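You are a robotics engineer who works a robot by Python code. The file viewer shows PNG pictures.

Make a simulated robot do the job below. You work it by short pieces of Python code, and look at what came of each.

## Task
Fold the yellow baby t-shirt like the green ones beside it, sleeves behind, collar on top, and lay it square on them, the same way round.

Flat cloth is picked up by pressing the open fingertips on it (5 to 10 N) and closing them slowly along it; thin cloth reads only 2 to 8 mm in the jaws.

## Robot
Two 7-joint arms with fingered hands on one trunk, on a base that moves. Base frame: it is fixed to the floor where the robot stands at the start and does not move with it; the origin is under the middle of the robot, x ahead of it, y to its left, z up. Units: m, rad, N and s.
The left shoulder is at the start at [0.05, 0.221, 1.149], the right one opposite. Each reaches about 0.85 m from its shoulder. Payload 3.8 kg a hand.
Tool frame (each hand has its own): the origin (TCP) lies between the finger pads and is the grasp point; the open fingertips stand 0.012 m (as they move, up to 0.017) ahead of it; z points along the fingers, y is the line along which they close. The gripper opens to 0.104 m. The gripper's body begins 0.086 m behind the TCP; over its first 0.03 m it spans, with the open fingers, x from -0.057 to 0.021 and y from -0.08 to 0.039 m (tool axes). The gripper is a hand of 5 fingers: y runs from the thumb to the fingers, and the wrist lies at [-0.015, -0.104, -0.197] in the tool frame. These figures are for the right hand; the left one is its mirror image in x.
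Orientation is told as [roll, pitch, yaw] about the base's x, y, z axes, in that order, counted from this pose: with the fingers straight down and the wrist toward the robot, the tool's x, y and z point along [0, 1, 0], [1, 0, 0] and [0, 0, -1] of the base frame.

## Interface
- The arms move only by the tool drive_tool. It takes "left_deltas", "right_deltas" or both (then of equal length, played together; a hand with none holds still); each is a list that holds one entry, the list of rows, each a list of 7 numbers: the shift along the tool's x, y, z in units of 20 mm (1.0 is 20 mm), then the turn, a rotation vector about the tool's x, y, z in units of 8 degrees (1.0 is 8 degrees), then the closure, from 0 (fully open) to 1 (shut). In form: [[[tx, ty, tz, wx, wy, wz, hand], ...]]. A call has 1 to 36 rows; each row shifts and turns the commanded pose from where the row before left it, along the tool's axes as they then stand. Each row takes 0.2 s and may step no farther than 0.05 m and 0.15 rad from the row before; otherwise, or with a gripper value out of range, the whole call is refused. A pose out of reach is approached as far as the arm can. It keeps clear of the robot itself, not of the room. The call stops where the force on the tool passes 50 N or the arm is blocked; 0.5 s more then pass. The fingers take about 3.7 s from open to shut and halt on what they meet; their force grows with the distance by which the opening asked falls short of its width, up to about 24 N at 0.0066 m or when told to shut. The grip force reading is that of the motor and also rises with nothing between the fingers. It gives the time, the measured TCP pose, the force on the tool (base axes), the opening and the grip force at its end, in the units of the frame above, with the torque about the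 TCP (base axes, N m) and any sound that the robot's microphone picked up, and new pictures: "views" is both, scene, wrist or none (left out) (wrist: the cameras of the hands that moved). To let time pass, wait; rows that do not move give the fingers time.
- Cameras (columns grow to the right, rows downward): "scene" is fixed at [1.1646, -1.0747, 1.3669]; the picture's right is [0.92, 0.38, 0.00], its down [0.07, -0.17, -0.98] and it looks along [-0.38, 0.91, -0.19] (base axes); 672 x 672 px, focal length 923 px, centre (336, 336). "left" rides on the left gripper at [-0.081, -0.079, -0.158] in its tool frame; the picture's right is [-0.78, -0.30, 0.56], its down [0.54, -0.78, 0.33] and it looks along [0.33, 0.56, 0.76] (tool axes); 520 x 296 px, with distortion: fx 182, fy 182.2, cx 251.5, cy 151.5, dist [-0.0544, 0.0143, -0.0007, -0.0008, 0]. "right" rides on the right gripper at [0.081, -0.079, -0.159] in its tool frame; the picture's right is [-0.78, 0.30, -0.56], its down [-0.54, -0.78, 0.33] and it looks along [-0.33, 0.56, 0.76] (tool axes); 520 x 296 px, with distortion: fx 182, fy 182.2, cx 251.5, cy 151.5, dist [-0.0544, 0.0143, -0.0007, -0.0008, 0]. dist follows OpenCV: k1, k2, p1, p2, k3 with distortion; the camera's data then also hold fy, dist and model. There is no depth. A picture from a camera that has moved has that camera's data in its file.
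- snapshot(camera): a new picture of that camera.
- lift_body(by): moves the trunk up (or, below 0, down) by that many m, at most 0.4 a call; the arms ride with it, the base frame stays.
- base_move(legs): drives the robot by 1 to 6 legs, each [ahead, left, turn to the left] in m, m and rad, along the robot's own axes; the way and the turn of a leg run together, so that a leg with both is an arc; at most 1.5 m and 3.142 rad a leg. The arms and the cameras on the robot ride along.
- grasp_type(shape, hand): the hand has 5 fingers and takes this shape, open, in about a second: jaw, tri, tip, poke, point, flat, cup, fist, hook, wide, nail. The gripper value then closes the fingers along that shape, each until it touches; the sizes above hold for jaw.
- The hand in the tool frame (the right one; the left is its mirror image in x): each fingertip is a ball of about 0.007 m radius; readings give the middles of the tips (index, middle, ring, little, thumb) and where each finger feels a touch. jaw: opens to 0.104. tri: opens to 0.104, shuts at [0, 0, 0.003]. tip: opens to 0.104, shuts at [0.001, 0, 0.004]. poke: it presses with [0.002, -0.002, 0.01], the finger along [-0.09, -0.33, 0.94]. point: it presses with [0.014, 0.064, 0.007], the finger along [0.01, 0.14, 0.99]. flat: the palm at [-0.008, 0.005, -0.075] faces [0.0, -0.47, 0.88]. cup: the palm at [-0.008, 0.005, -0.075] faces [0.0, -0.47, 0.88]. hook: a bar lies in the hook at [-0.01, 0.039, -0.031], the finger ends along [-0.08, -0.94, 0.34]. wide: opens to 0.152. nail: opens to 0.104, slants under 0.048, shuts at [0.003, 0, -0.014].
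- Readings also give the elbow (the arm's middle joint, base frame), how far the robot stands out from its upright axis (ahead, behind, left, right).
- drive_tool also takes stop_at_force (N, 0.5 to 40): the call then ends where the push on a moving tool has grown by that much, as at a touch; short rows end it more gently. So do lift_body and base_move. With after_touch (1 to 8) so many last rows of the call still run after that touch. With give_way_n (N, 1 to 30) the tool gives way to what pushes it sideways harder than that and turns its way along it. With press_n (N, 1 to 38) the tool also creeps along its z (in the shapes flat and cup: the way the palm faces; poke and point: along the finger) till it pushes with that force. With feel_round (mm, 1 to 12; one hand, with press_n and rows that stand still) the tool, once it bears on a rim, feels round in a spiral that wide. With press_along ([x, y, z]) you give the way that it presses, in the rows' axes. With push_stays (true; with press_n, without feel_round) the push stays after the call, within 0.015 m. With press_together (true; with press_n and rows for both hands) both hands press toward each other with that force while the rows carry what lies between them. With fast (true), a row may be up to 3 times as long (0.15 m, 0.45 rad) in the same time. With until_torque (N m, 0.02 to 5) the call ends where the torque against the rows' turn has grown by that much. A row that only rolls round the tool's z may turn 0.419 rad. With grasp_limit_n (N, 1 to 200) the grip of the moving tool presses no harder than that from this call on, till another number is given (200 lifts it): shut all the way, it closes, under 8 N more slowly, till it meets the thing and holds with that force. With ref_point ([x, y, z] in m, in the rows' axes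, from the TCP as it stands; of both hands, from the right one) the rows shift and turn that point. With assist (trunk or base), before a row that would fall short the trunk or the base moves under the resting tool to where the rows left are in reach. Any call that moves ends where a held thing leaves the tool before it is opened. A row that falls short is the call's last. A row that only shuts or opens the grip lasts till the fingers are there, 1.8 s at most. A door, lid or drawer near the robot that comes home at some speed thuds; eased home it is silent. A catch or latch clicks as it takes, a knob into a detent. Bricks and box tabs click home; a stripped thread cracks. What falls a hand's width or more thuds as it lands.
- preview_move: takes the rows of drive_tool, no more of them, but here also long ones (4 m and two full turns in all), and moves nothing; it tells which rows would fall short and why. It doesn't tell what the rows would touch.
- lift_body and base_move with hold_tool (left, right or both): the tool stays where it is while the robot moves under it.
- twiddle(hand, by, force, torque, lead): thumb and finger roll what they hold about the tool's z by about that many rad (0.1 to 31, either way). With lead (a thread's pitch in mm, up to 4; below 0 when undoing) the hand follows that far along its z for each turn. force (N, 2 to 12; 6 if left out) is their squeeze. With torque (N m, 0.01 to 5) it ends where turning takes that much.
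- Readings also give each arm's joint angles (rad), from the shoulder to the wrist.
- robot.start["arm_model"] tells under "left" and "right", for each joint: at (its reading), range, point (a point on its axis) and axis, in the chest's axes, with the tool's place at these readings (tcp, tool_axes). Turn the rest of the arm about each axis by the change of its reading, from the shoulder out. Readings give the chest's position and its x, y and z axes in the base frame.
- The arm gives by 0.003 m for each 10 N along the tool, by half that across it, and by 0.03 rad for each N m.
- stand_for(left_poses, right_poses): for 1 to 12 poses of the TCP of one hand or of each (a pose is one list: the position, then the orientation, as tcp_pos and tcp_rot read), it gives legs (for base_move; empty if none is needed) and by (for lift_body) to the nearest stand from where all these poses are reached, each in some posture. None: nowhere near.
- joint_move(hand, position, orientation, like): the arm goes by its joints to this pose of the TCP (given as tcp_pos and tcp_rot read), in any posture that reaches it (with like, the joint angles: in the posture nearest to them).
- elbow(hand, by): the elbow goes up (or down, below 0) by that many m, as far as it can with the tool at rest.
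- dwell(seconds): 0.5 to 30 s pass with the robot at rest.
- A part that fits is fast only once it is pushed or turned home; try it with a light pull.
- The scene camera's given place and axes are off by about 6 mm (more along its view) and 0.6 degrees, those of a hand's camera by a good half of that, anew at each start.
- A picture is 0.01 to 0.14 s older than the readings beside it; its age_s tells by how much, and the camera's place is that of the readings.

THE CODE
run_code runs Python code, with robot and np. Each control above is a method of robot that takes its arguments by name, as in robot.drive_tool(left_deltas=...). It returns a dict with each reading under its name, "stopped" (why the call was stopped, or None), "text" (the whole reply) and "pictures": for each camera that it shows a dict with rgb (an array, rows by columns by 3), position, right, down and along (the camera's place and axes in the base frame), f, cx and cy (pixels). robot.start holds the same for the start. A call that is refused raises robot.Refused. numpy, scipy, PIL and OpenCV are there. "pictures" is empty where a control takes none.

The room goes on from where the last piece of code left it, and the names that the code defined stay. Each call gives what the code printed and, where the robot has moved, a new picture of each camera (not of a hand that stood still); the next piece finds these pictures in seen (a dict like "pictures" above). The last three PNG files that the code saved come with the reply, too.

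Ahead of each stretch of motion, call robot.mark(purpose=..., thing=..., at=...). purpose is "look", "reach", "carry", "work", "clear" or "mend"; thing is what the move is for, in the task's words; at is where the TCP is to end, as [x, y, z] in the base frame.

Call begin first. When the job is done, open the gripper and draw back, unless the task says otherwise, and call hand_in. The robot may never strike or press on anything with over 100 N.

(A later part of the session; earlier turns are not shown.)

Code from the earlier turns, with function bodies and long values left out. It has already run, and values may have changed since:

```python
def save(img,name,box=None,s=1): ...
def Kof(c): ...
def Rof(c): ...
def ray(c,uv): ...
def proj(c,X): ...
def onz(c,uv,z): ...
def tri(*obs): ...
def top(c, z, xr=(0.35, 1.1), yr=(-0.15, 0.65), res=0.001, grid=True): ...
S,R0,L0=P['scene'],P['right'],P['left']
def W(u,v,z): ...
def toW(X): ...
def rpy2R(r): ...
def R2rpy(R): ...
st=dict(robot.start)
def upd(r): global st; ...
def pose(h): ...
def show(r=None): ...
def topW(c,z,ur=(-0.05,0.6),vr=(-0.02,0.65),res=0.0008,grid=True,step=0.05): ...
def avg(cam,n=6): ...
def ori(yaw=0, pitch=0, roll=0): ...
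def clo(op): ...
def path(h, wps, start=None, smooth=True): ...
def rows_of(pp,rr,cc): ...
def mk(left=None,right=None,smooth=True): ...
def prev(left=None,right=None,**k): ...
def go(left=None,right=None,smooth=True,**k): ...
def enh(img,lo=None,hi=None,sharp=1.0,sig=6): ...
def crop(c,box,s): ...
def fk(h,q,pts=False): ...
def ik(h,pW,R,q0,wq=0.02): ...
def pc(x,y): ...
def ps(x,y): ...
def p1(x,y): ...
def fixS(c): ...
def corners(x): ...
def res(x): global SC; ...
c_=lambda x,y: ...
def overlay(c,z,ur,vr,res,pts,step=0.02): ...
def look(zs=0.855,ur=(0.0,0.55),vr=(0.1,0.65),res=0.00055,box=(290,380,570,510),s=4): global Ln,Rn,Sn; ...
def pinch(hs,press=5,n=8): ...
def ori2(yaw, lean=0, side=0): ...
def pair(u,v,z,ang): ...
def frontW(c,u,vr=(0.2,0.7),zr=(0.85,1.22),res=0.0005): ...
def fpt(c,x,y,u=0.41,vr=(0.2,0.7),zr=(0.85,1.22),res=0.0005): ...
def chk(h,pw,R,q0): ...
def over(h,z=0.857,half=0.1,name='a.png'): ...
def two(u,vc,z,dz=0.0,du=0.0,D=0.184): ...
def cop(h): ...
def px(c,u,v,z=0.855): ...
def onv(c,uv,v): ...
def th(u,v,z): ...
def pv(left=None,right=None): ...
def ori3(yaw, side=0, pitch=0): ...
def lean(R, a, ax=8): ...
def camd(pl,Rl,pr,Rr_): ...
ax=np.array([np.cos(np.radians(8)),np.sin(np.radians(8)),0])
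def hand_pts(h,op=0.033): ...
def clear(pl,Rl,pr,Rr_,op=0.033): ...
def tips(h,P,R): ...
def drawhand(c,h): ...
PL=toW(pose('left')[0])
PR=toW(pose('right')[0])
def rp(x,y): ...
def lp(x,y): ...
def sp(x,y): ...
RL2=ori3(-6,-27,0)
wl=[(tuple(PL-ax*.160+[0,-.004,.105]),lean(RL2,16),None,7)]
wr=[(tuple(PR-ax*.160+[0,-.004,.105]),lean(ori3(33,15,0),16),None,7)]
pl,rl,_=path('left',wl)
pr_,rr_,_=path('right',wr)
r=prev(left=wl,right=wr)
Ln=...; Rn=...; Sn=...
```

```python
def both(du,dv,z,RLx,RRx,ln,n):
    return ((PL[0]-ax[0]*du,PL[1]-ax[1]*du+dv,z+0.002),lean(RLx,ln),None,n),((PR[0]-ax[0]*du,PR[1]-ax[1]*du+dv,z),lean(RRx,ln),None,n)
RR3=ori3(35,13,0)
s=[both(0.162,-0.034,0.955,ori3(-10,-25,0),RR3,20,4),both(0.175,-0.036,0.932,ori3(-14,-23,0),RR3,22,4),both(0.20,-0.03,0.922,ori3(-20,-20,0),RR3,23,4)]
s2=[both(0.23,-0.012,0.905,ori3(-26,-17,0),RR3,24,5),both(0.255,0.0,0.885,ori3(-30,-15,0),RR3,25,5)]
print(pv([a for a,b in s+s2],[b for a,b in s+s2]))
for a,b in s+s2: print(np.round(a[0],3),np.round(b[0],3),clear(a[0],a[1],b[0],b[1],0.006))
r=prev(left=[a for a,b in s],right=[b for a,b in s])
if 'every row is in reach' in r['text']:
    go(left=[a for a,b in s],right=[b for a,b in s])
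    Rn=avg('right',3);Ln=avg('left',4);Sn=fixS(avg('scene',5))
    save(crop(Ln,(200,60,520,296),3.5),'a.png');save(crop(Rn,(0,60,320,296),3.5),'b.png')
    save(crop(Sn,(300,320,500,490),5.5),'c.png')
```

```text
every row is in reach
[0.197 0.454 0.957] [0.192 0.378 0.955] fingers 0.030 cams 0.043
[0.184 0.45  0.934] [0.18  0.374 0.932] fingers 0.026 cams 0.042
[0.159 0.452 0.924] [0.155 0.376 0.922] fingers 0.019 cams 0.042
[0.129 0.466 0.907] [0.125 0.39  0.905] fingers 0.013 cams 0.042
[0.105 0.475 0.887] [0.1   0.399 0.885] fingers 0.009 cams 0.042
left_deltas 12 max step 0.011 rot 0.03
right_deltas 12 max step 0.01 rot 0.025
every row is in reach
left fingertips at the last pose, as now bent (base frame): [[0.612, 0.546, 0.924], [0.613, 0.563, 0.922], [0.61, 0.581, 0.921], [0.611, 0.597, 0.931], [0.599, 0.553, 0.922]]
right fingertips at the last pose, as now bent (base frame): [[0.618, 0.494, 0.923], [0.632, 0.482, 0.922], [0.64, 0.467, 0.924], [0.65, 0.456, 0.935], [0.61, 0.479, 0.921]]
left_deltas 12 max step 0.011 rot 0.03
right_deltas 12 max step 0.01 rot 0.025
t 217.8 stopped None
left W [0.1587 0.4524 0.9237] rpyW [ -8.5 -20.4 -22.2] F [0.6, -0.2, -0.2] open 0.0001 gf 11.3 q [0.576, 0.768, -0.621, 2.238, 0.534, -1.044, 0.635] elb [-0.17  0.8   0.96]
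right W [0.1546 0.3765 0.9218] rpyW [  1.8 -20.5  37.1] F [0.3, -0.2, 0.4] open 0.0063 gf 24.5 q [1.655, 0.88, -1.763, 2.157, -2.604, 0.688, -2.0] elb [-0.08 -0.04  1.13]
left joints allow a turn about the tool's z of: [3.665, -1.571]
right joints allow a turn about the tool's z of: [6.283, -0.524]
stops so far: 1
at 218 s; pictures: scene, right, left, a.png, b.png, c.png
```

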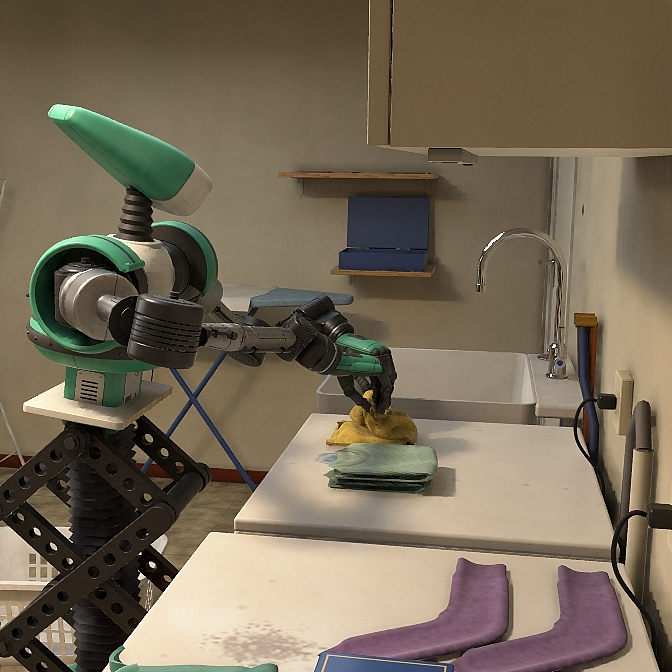

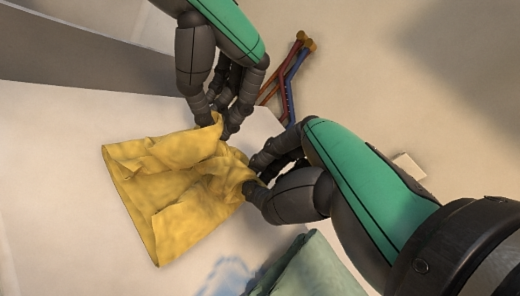

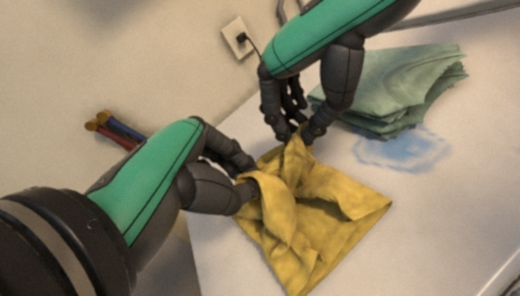

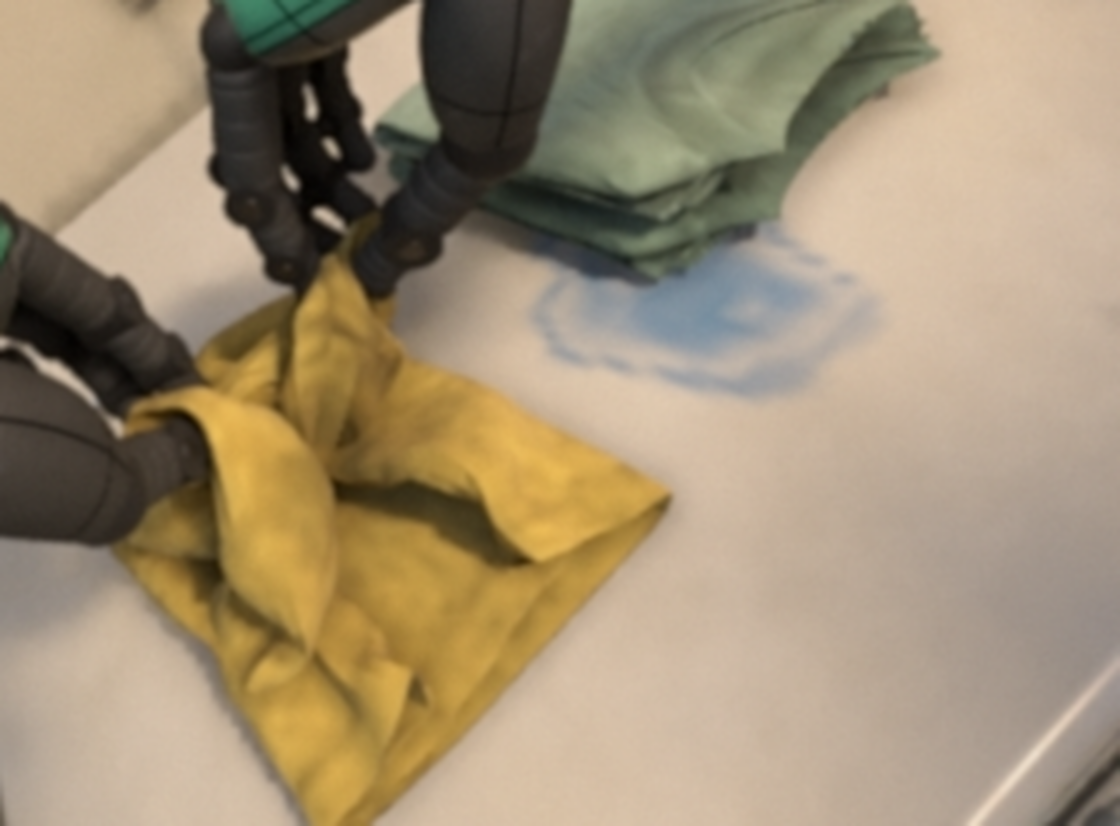

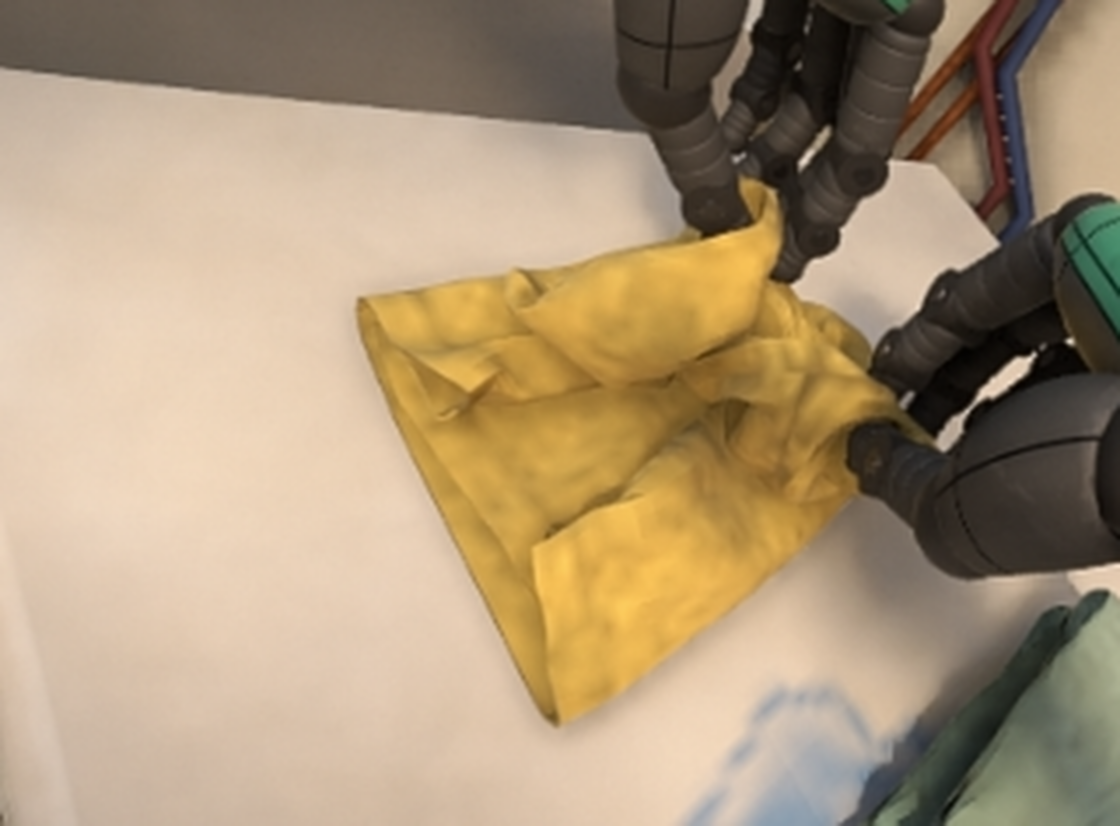

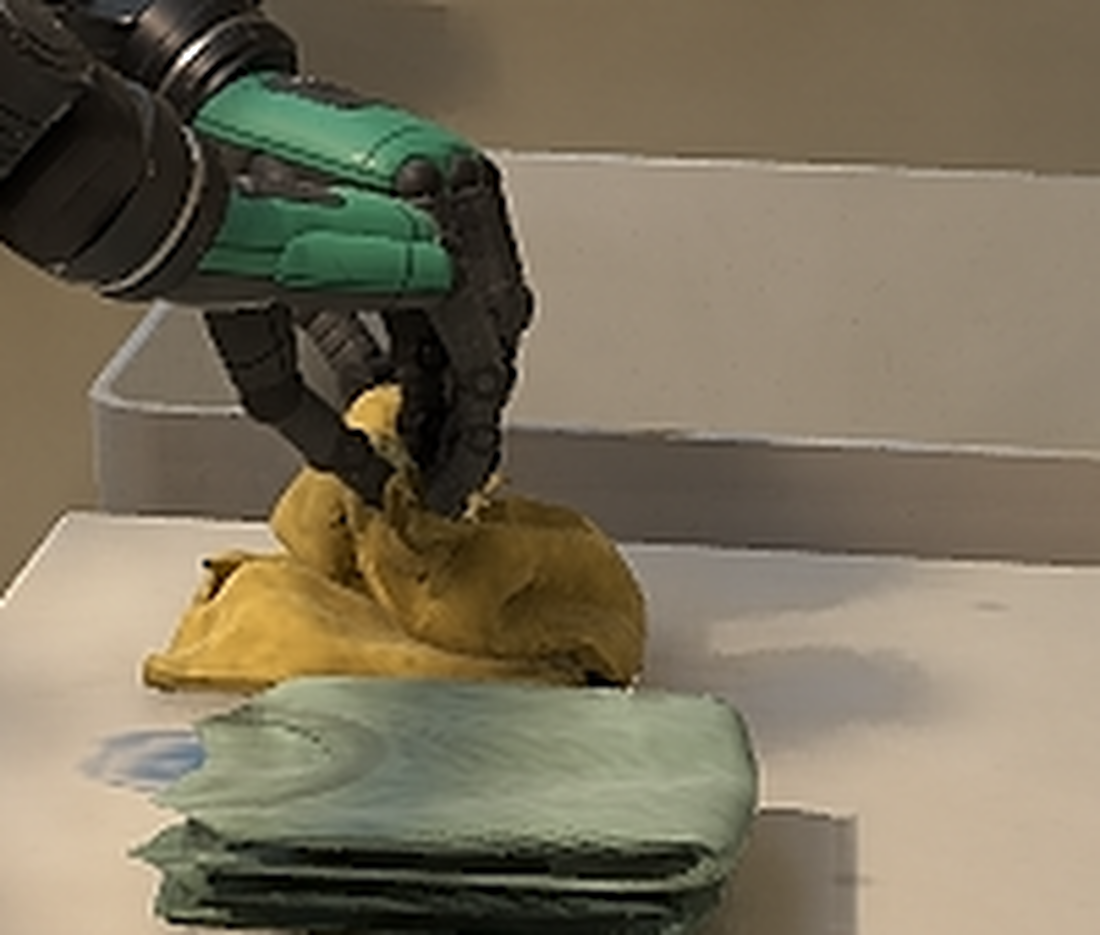

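```python
s2=[both(0.23,-0.014,0.915,ori3(-26,-17,0),RR3,24,5),both(0.258,0.0,0.905,ori3(-30,-15,0),RR3,24,5)]
r=prev(left=[a for a,b in s2],right=[b for a,b in s2])
if 'every row is in reach' in r['text']:
    go(left=[a for a,b in s2],right=[b for a,b in s2])
    Rn=avg('right',3);Ln=avg('left',4);Sn=fixS(avg('scene',5))
    save(crop(Ln,(160,80,420,280),4),'a.png');save(crop(Rn,(90,80,350,280),4),'b.png')
    save(crop(Sn,(290,350,470,490),6),'c.png')
```

```text
left_deltas 10 max step 0.007 rot 0.024
right_deltas 10 max step 0.007 rot 0.003
every row is in reach
left fingertips at the last pose, as now bent (base frame): [[0.551, 0.554, 0.906], [0.553, 0.571, 0.906], [0.552, 0.589, 0.908], [0.555, 0.603, 0.92], [0.538, 0.562, 0.905]]
right fingertips at the last pose, as now bent (base frame): [[0.559, 0.503, 0.906], [0.57, 0.49, 0.906], [0.578, 0.475, 0.907], [0.589, 0.463, 0.918], [0.55, 0.488, 0.905]]
left_deltas 10 max step 0.007 rot 0.024
right_deltas 10 max step 0.007 rot 0.003
t 223.2 stopped None
left W [0.1019 0.4745 0.907 ] rpyW [  0.4 -18.6 -32.7] F [0.9, -0.6, -0.3] open 0.0001 gf 10.1 q [0.469, 0.979, -0.621, 2.414, 0.552, -0.984, 0.564] elb [-0.21  0.84  0.99]
right W [0.0974 0.398  0.906 ] rpyW [  2.1 -21.2  37. ] F [0.4, -0.2, -0.1] open 0.0063 gf 24.1 q [1.536, 0.866, -1.742, 2.313, -2.812, 0.845, -1.861] elb [-0.08 -0.04  1.11]
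left joints allow a turn about the tool's z of: [3.84, -1.571]
right joints allow a turn about the tool's z of: [6.109, -0.873]
stops so far: 1
at 224 s; pictures: scene, right, left, a.png, b.png, c.png
```

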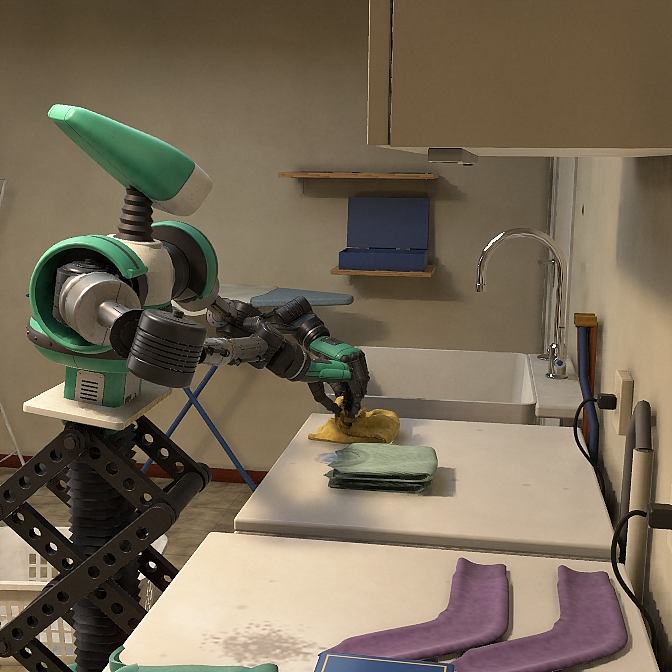

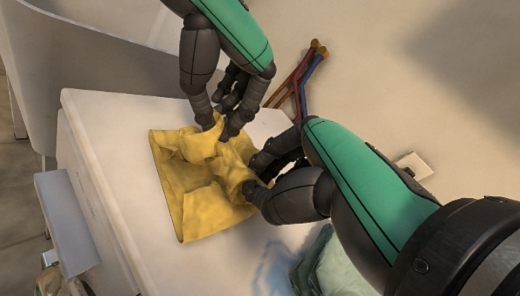

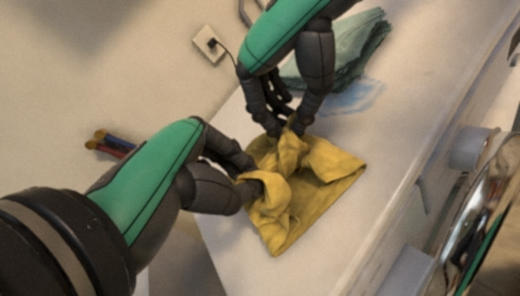

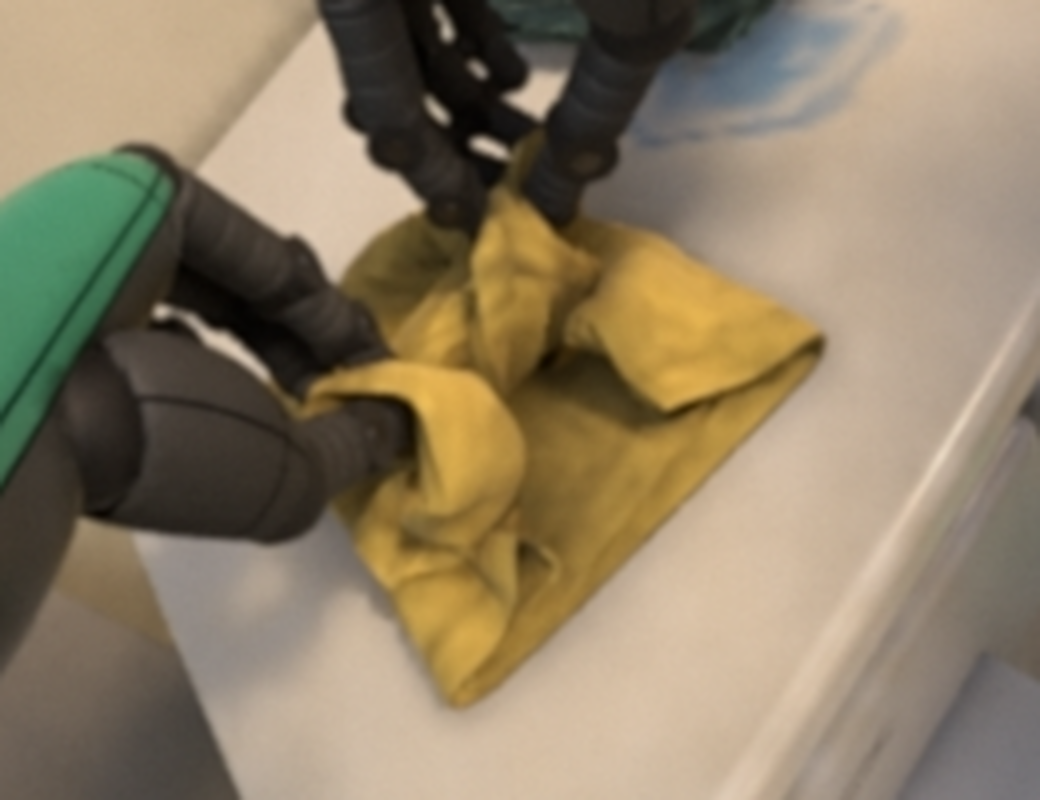

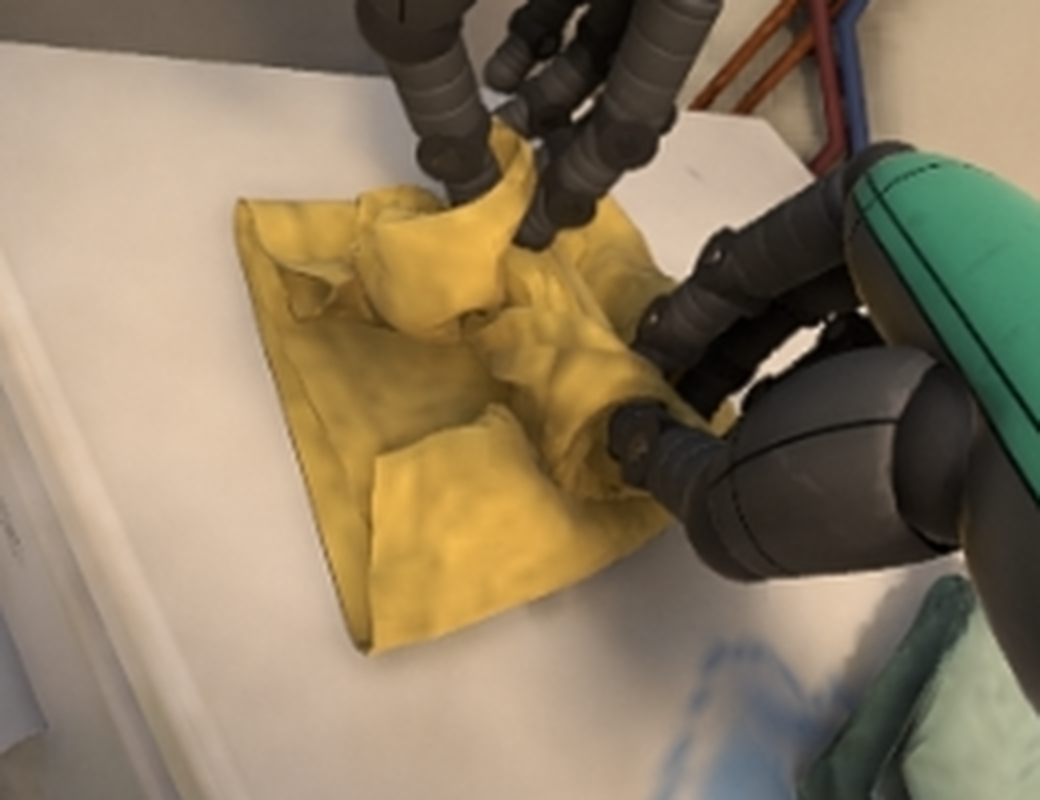

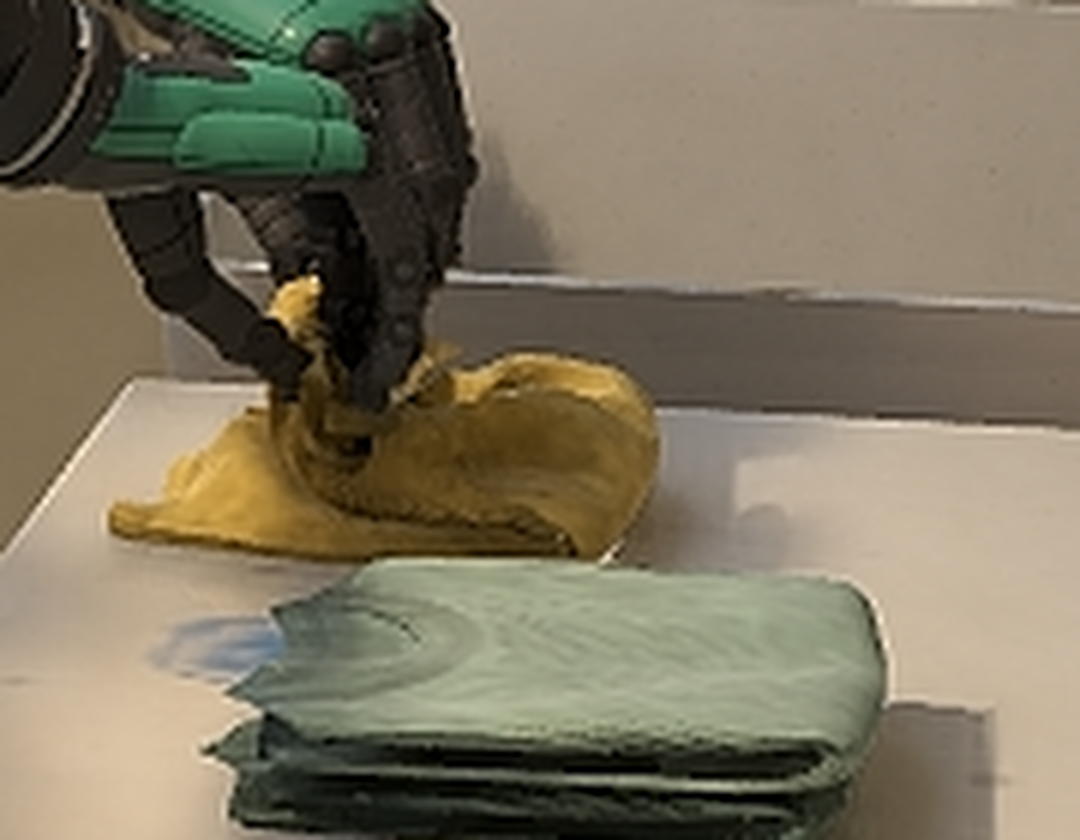

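```python
def sp(x,y): return (290+x/6,350+y/6)
print(onv(Sn,sp(110,520),0.355),onv(Sn,sp(590,555),0.38),onv(Sn,sp(658,440),0.42),onv(Sn,sp(540,355),0.48),onv(Sn,sp(530,392),0.40))
save(np.hstack([topW(Ln,0.853,(-0.01,0.26),(0.31,0.56),0.00035),topW(Rn,0.853,(-0.01,0.26),(0.31,0.56),0.00035)]),'a.png')
save(topW(R0,0.888,(0.07,0.31),(0.09,0.33),0.00025,step=0.02),'b.png')
```

```text
[0.044 0.355 0.866] [0.19  0.38  0.855] [0.207 0.42  0.882] [0.163 0.48  0.891] [0.168 0.4   0.901]
at 224 s; pictures: a.png, b.png
```

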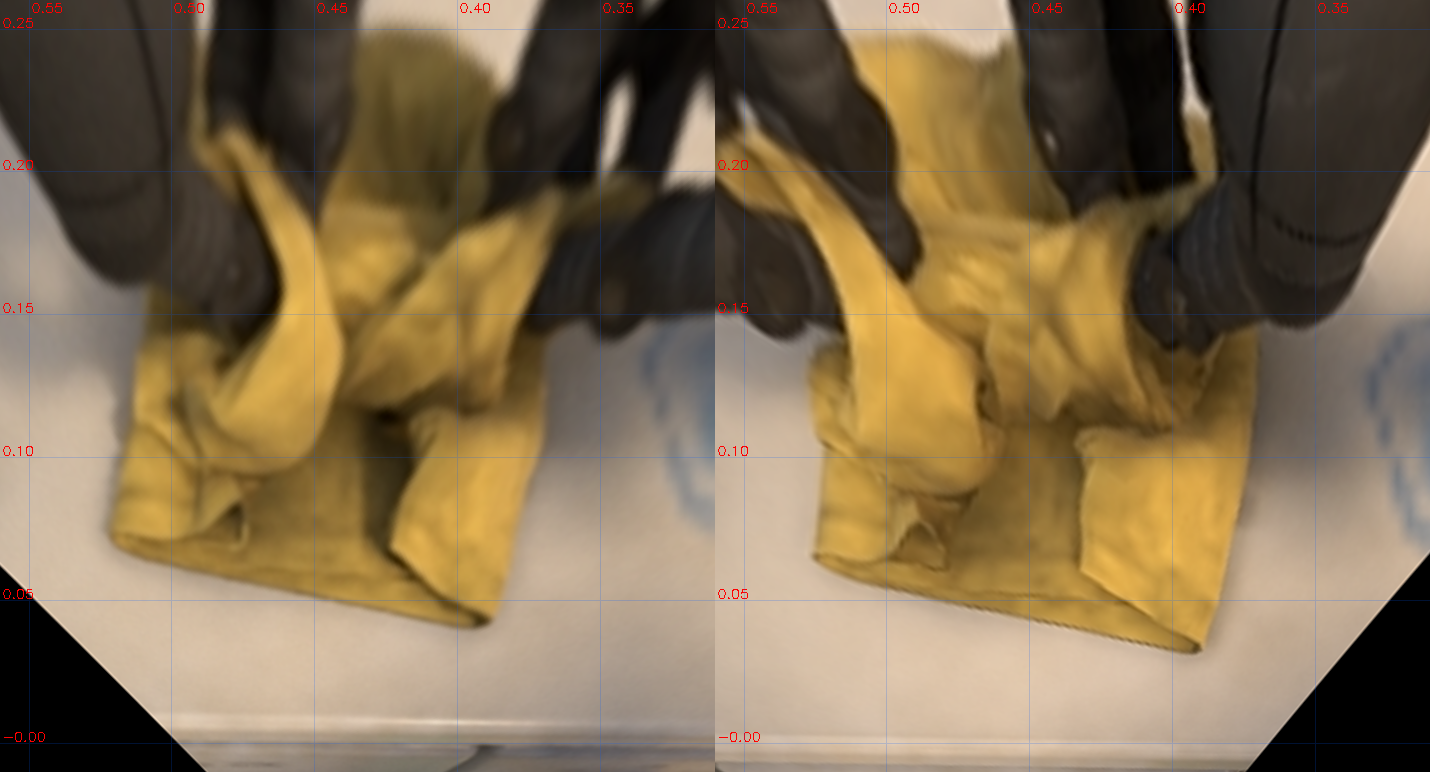

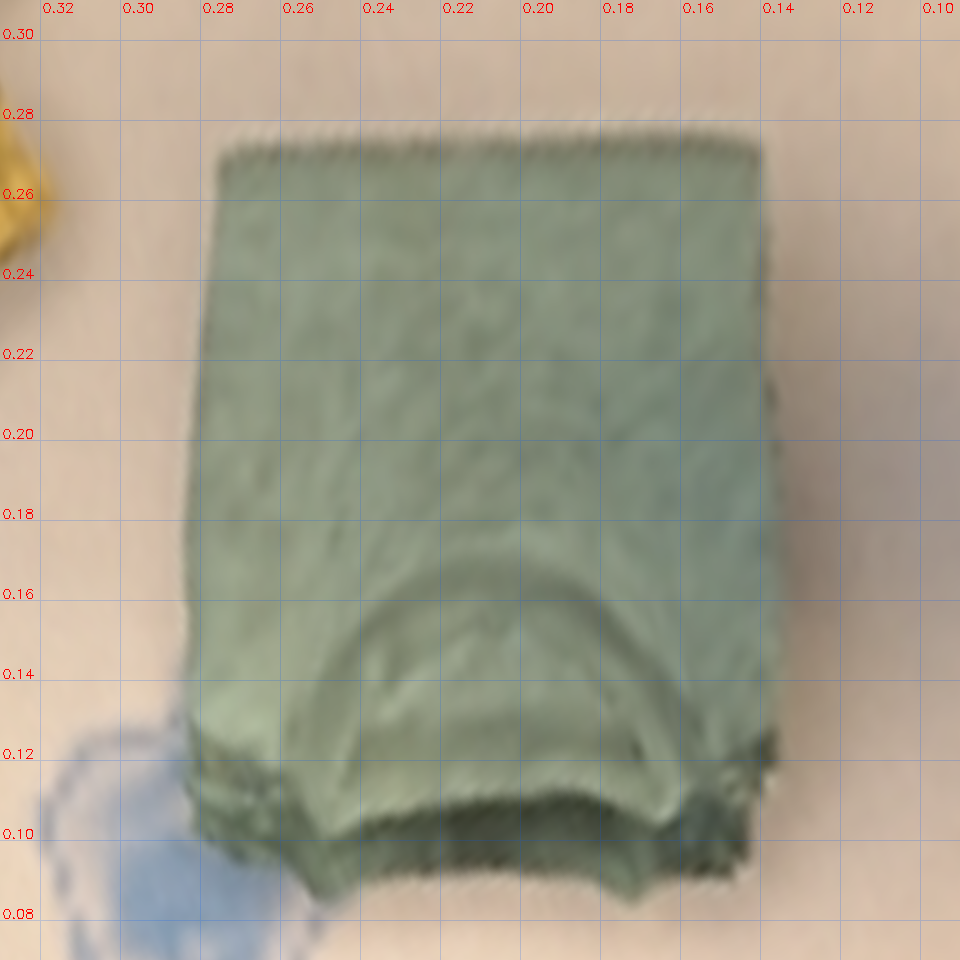

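```python
robot.mark(purpose='mend',thing='straighten the hem half of the yellow t-shirt and reset the half fold',at=W(0.30,0.445,0.965).tolist())
def two_(u,v,z,RLx,RRx,ln,n,sk=0.0,half=0.039):
    return ((u+0.008+sk,v+half-0.002,z+0.003),lean(RLx,ln,0),None,n),((u-sk,v-half,z),lean(RRx,ln,0),None,n)
RLa=ori3(-28,-17,0)
s=[two_(0.14,0.438,0.945,RLa,ori3(33,14,0),20,5),two_(0.21,0.442,0.965,RLa,ori3(29,15,0),12,5),two_(0.30,0.447,0.963,RLa,ori3(24,16,0),5,7)]
for a,b in s: print(np.round(a[0],3),np.round(b[0],3),clear(a[0],a[1],b[0],b[1],0.006))
r=prev(left=[a for a,b in s],right=[b for a,b in s])
if 'every row is in reach' in r['text']:
    go(left=[a for a,b in s],right=[b for a,b in s])
    Rn=avg('right',3);Ln=avg('left',4);Sn=fixS(avg('scene',5))
    save(np.hstack([topW(Ln,0.853,(0.02,0.32),(0.31,0.56),0.00035),topW(Rn,0.853,(0.02,0.32),(0.31,0.56),0.00035)]),'a.png')
    save(crop(Sn,(300,320,500,490),5.5),'c.png')
```

```text
[0.148 0.475 0.948] [0.14  0.399 0.945] fingers 0.014 cams 0.045
[0.218 0.479 0.968] [0.21  0.403 0.965] fingers 0.016 cams 0.041
[0.308 0.484 0.966] [0.3   0.408 0.963] fingers 0.019 cams 0.035
left_deltas 17 max step 0.016 rot 0.028
right_deltas 17 max step 0.016 rot 0.033
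every row is in reach
left fingertips at the last pose, as now bent (base frame): [[0.749, 0.609, 0.964], [0.751, 0.626, 0.96], [0.75, 0.644, 0.959], [0.755, 0.66, 0.968], [0.737, 0.617, 0.966]]
right fingertips at the last pose, as now bent (base frame): [[0.756, 0.557, 0.961], [0.764, 0.543, 0.958], [0.77, 0.526, 0.957], [0.781, 0.513, 0.966], [0.745, 0.544, 0.964]]
left_deltas 17 max step 0.016 rot 0.028
right_deltas 17 max step 0.016 rot 0.033
t 227.9 stopped None
left W [0.3079 0.4834 0.9659] rpyW [-14.9  -4.8 -28. ] F [0.2, -0.3, -0.3] open 0.0001 gf 10.4 q [1.164, 0.483, -0.681, 1.346, 1.124, -1.237, 0.096] elb [-0.05  0.72  1.03]
right W [0.3001 0.4083 0.9627] rpyW [13.7 -4.8 24.1] F [0.5, -0.4, -0.1] open 0.0056 gf 24.2 q [1.744, 0.436, -1.644, 1.333, -1.719, 0.778, -2.513] elb [-0.01  0.07  1.16]
left joints allow a turn about the tool's z of: [1.047, -2.094]
right joints allow a turn about the tool's z of: [1.571, -0.175]
stops so far: 1
at 228 s; pictures: scene, right, left, a.png, c.png
```

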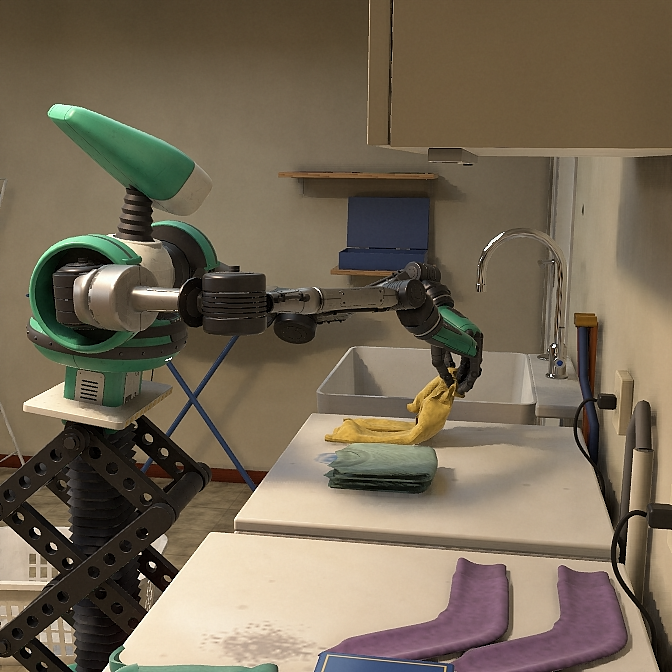

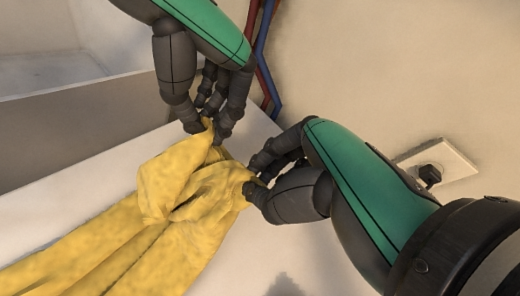

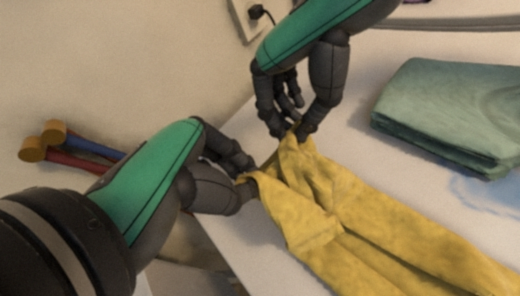

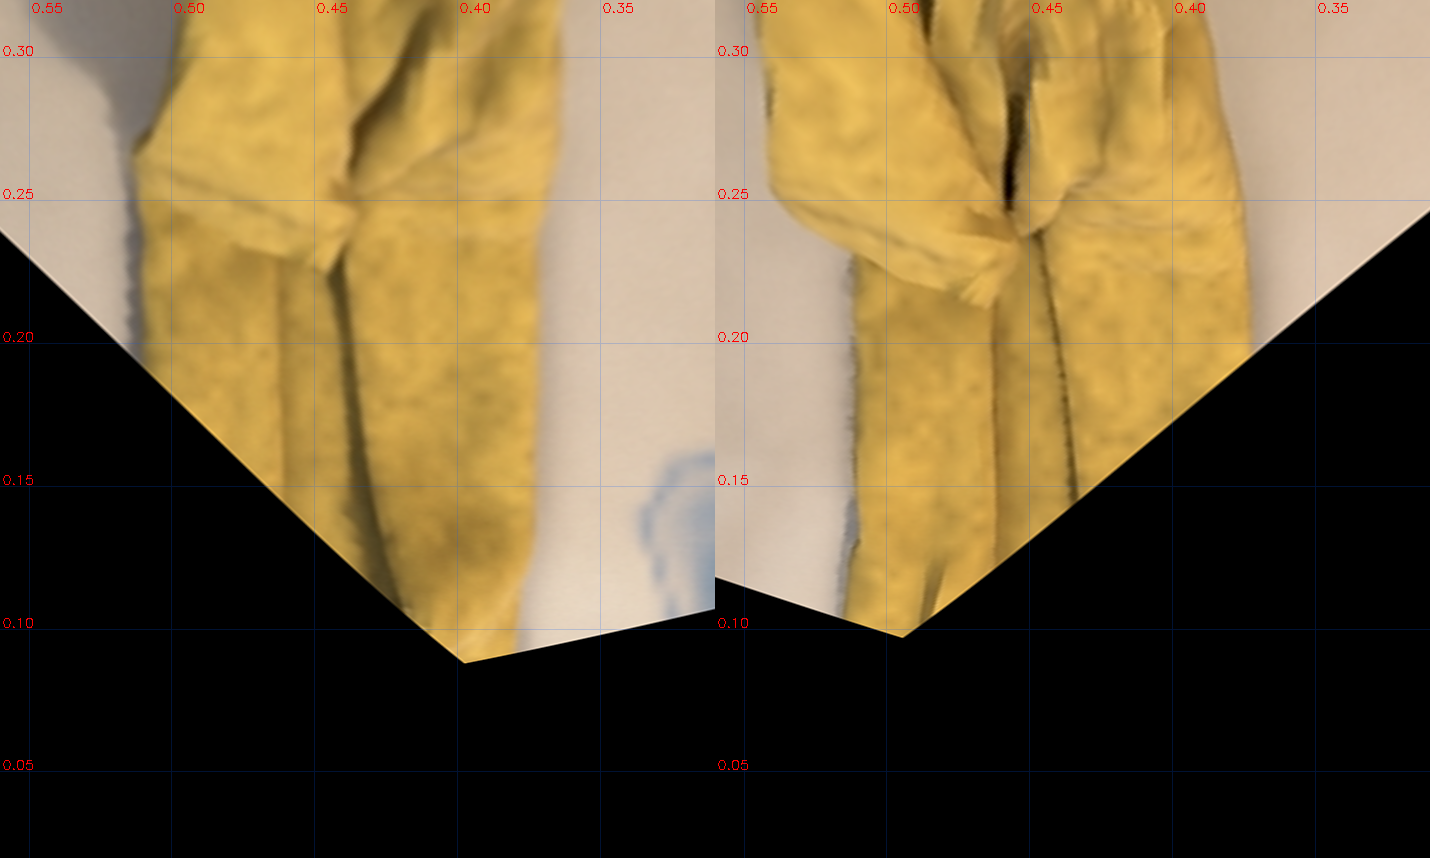

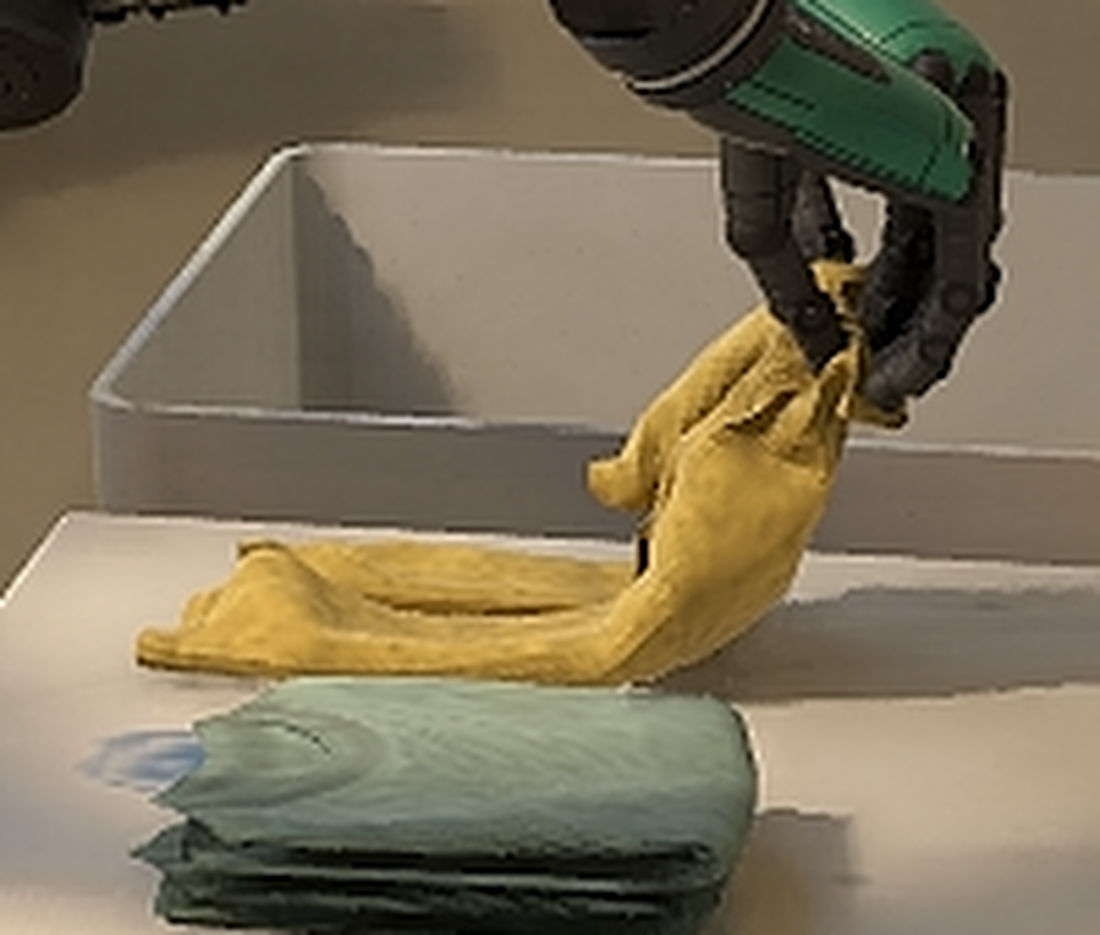

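```python
robot.mark(purpose='work',thing='fold the yellow t-shirt in half, collar on top',at=W(0.10,0.443,0.89).tolist())
s=[two_(0.255,0.444,0.987,RLa,ori3(27,15,0),8,5),two_(0.19,0.440,0.992,RLa,ori3(31,14,0),14,6)]
r=prev(left=[a for a,b in s],right=[b for a,b in s])
def views():
    global Rn,Ln,Sn
    Rn=avg('right',3);Ln=avg('left',4);Sn=fixS(avg('scene',5))
    save(np.hstack([topW(Ln,0.853,(0.0,0.30),(0.31,0.56),0.00035),topW(Rn,0.853,(0.0,0.30),(0.31,0.56),0.00035)]),'a.png')
    save(crop(Sn,(300,320,500,490),5.5),'c.png')
def sp(x,y): return (300+x/5.5,320+y/5.5)
if 'every row is in reach' in r['text']:
    go(left=[a for a,b in s],right=[b for a,b in s]);views()
```

```text
left_deltas 11 max step 0.012 rot 0.017
right_deltas 11 max step 0.012 rot 0.022
every row is in reach
left fingertips at the last pose, as now bent (base frame): [[0.644, 0.578, 0.994], [0.646, 0.595, 0.992], [0.645, 0.614, 0.991], [0.649, 0.629, 1.001], [0.631, 0.587, 0.995]]
right fingertips at the last pose, as now bent (base frame): [[0.648, 0.525, 0.992], [0.66, 0.513, 0.99], [0.667, 0.497, 0.991], [0.677, 0.484, 1.001], [0.64, 0.511, 0.991]]
left_deltas 11 max step 0.012 rot 0.017
right_deltas 11 max step 0.012 rot 0.022
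t 230.9 stopped None
left W [0.1982 0.4774 0.9952] rpyW [-10.5 -12.  -28.5] F [0.7, -0.2, -0.4] open 0.0001 gf 10.7 q [0.939, 0.761, -0.613, 1.997, 1.035, -1.222, 0.4] elb [-0.11  0.79  1.01]
right W [0.1899 0.4011 0.9919] rpyW [  6.9 -11.6  31.9] F [0.5, -0.1, -0.3] open 0.0054 gf 24.2 q [1.855, 0.705, -1.689, 1.937, -2.04, 0.812, -2.203] elb [-0.05 -0.    1.18]
left joints allow a turn about the tool's z of: [3.142, -2.618]
right joints allow a turn about the tool's z of: [5.76, -0.349]
stops so far: 1
at 232 s; pictures: scene, right, left, a.png, c.png
```

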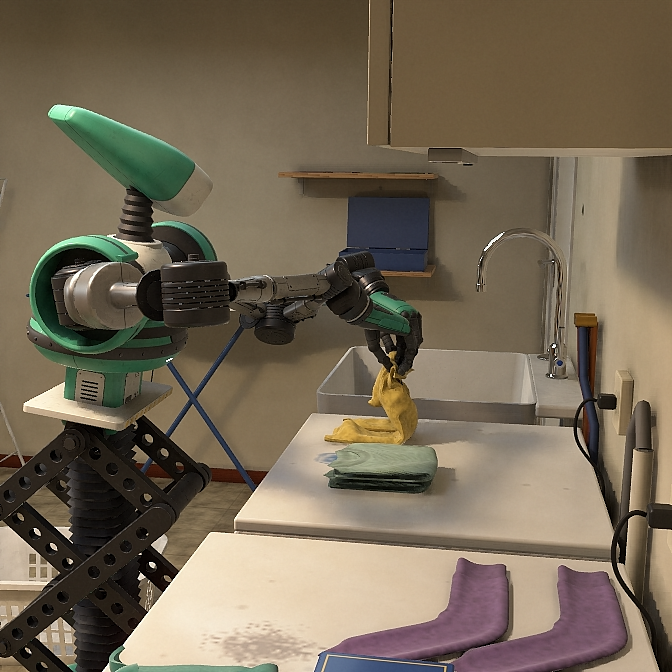

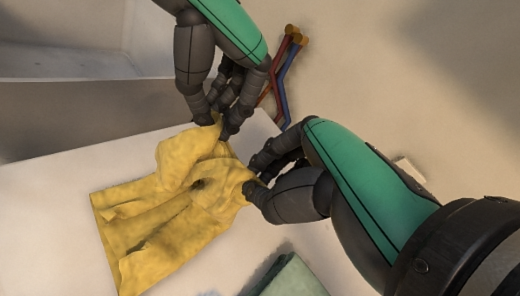

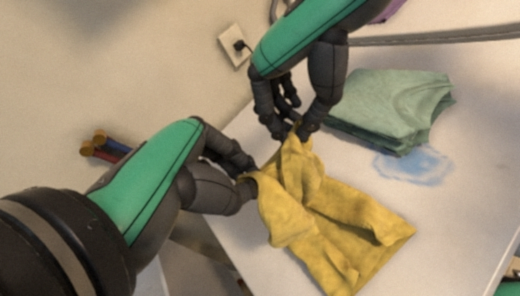

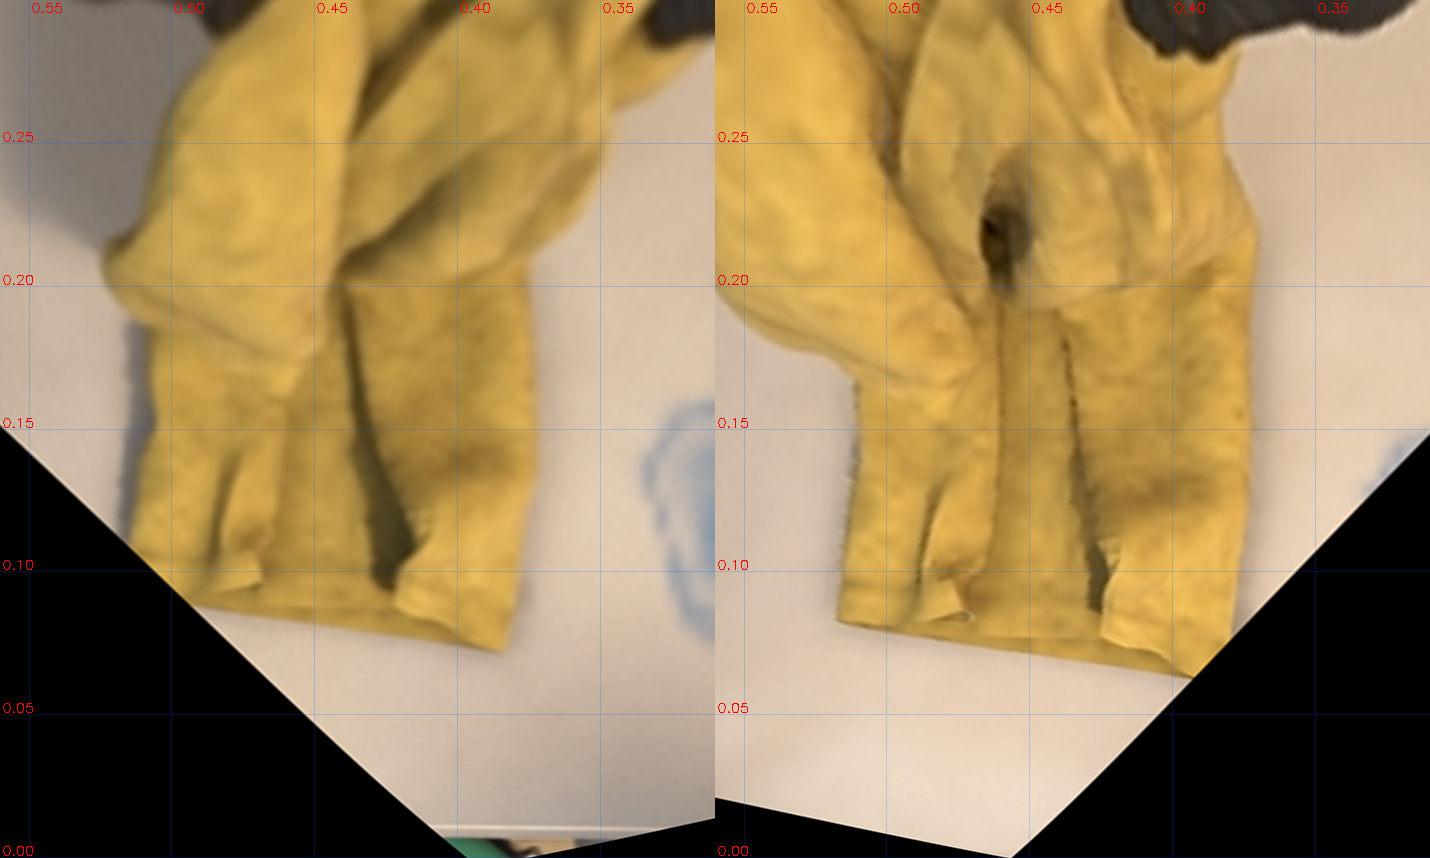

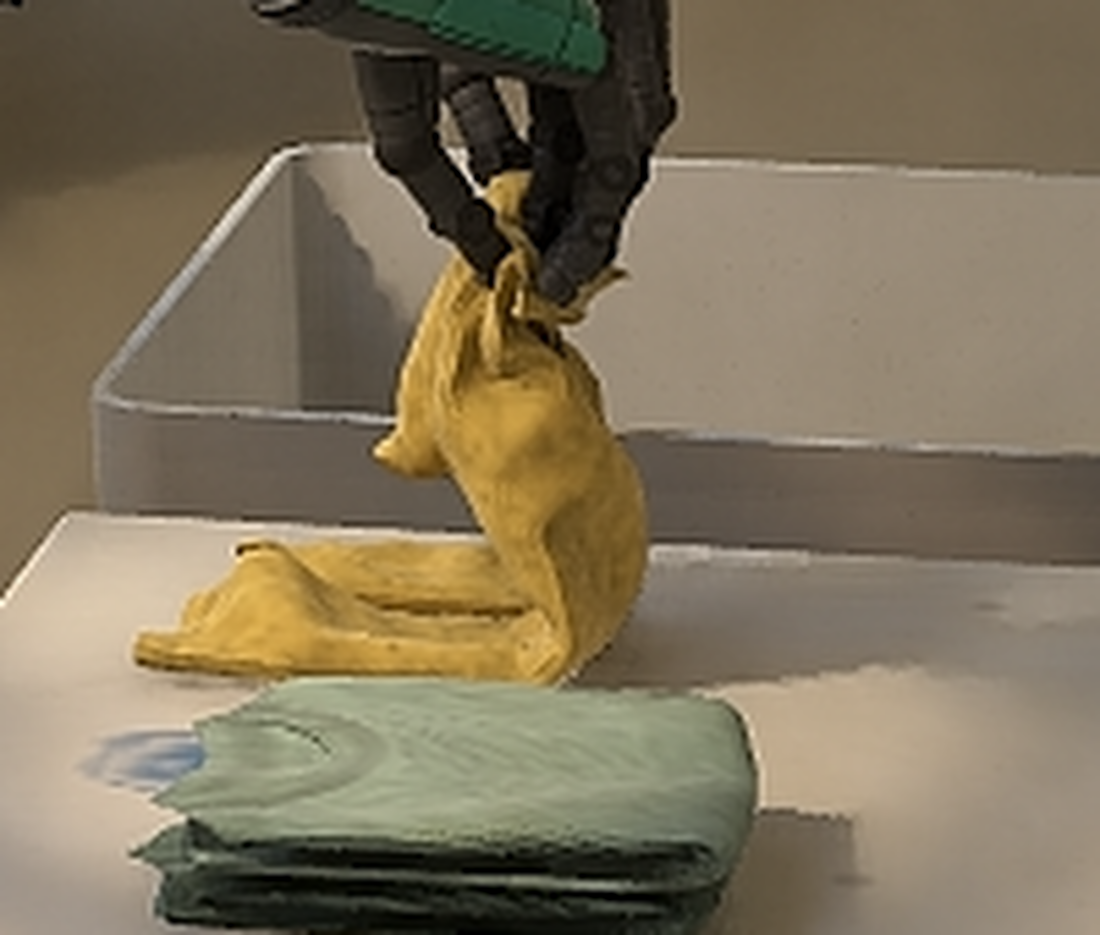

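```python
s=[two_(0.178,0.433,0.965,RLa,ori3(33,14,0),17,4),two_(0.158,0.430,0.938,RLa,RR3,20,4),two_(0.13,0.436,0.92,RLa,RR3,22,4),two_(0.106,0.445,0.905,RLa,RR3,24,4)]
r=prev(left=[a for a,b in s],right=[b for a,b in s])
if 'every row is in reach' in r['text']:
    go(left=[a for a,b in s],right=[b for a,b in s]);views()
    save(np.hstack([np.array(crop(Ln,(190,90,390,280),3.8)),np.array(crop(Rn,(110,90,310,280),3.8))]),'b.png')
```

```text
left_deltas 16 max step 0.009 rot 0.015
right_deltas 16 max step 0.009 rot 0.018
every row is in reach
left fingertips at the last pose, as now bent (base frame): [[0.561, 0.564, 0.908], [0.563, 0.581, 0.907], [0.562, 0.6, 0.907], [0.565, 0.615, 0.918], [0.548, 0.573, 0.907]]
right fingertips at the last pose, as now bent (base frame): [[0.565, 0.512, 0.905], [0.577, 0.5, 0.906], [0.585, 0.484, 0.908], [0.594, 0.472, 0.92], [0.558, 0.497, 0.904]]
left_deltas 16 max step 0.009 rot 0.015
right_deltas 16 max step 0.009 rot 0.018
t 235.2 stopped None
left W [0.1139 0.4821 0.9083] rpyW [ -4.9 -20.9 -30.5] F [0.6, -0.5, -0.1] open 0.0001 gf 10.3 q [0.428, 1.025, -0.562, 2.368, 0.639, -0.85, 0.567] elb [-0.22  0.85  1.  ]
right W [0.1064 0.4056 0.9053] rpyW [ -1.6 -19.8  37.4] F [0.4, 0.2, 0.1] open 0.0053 gf 24.1 q [1.597, 0.785, -1.775, 2.278, -2.782, 0.92, -1.862] elb [-0.06 -0.02  1.12]
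left joints allow a turn about the tool's z of: [3.84, -1.396]
right joints allow a turn about the tool's z of: [6.109, -0.873]
stops so far: 1
at 235 s; pictures: scene, right, left, a.png, c.png, b.png
```

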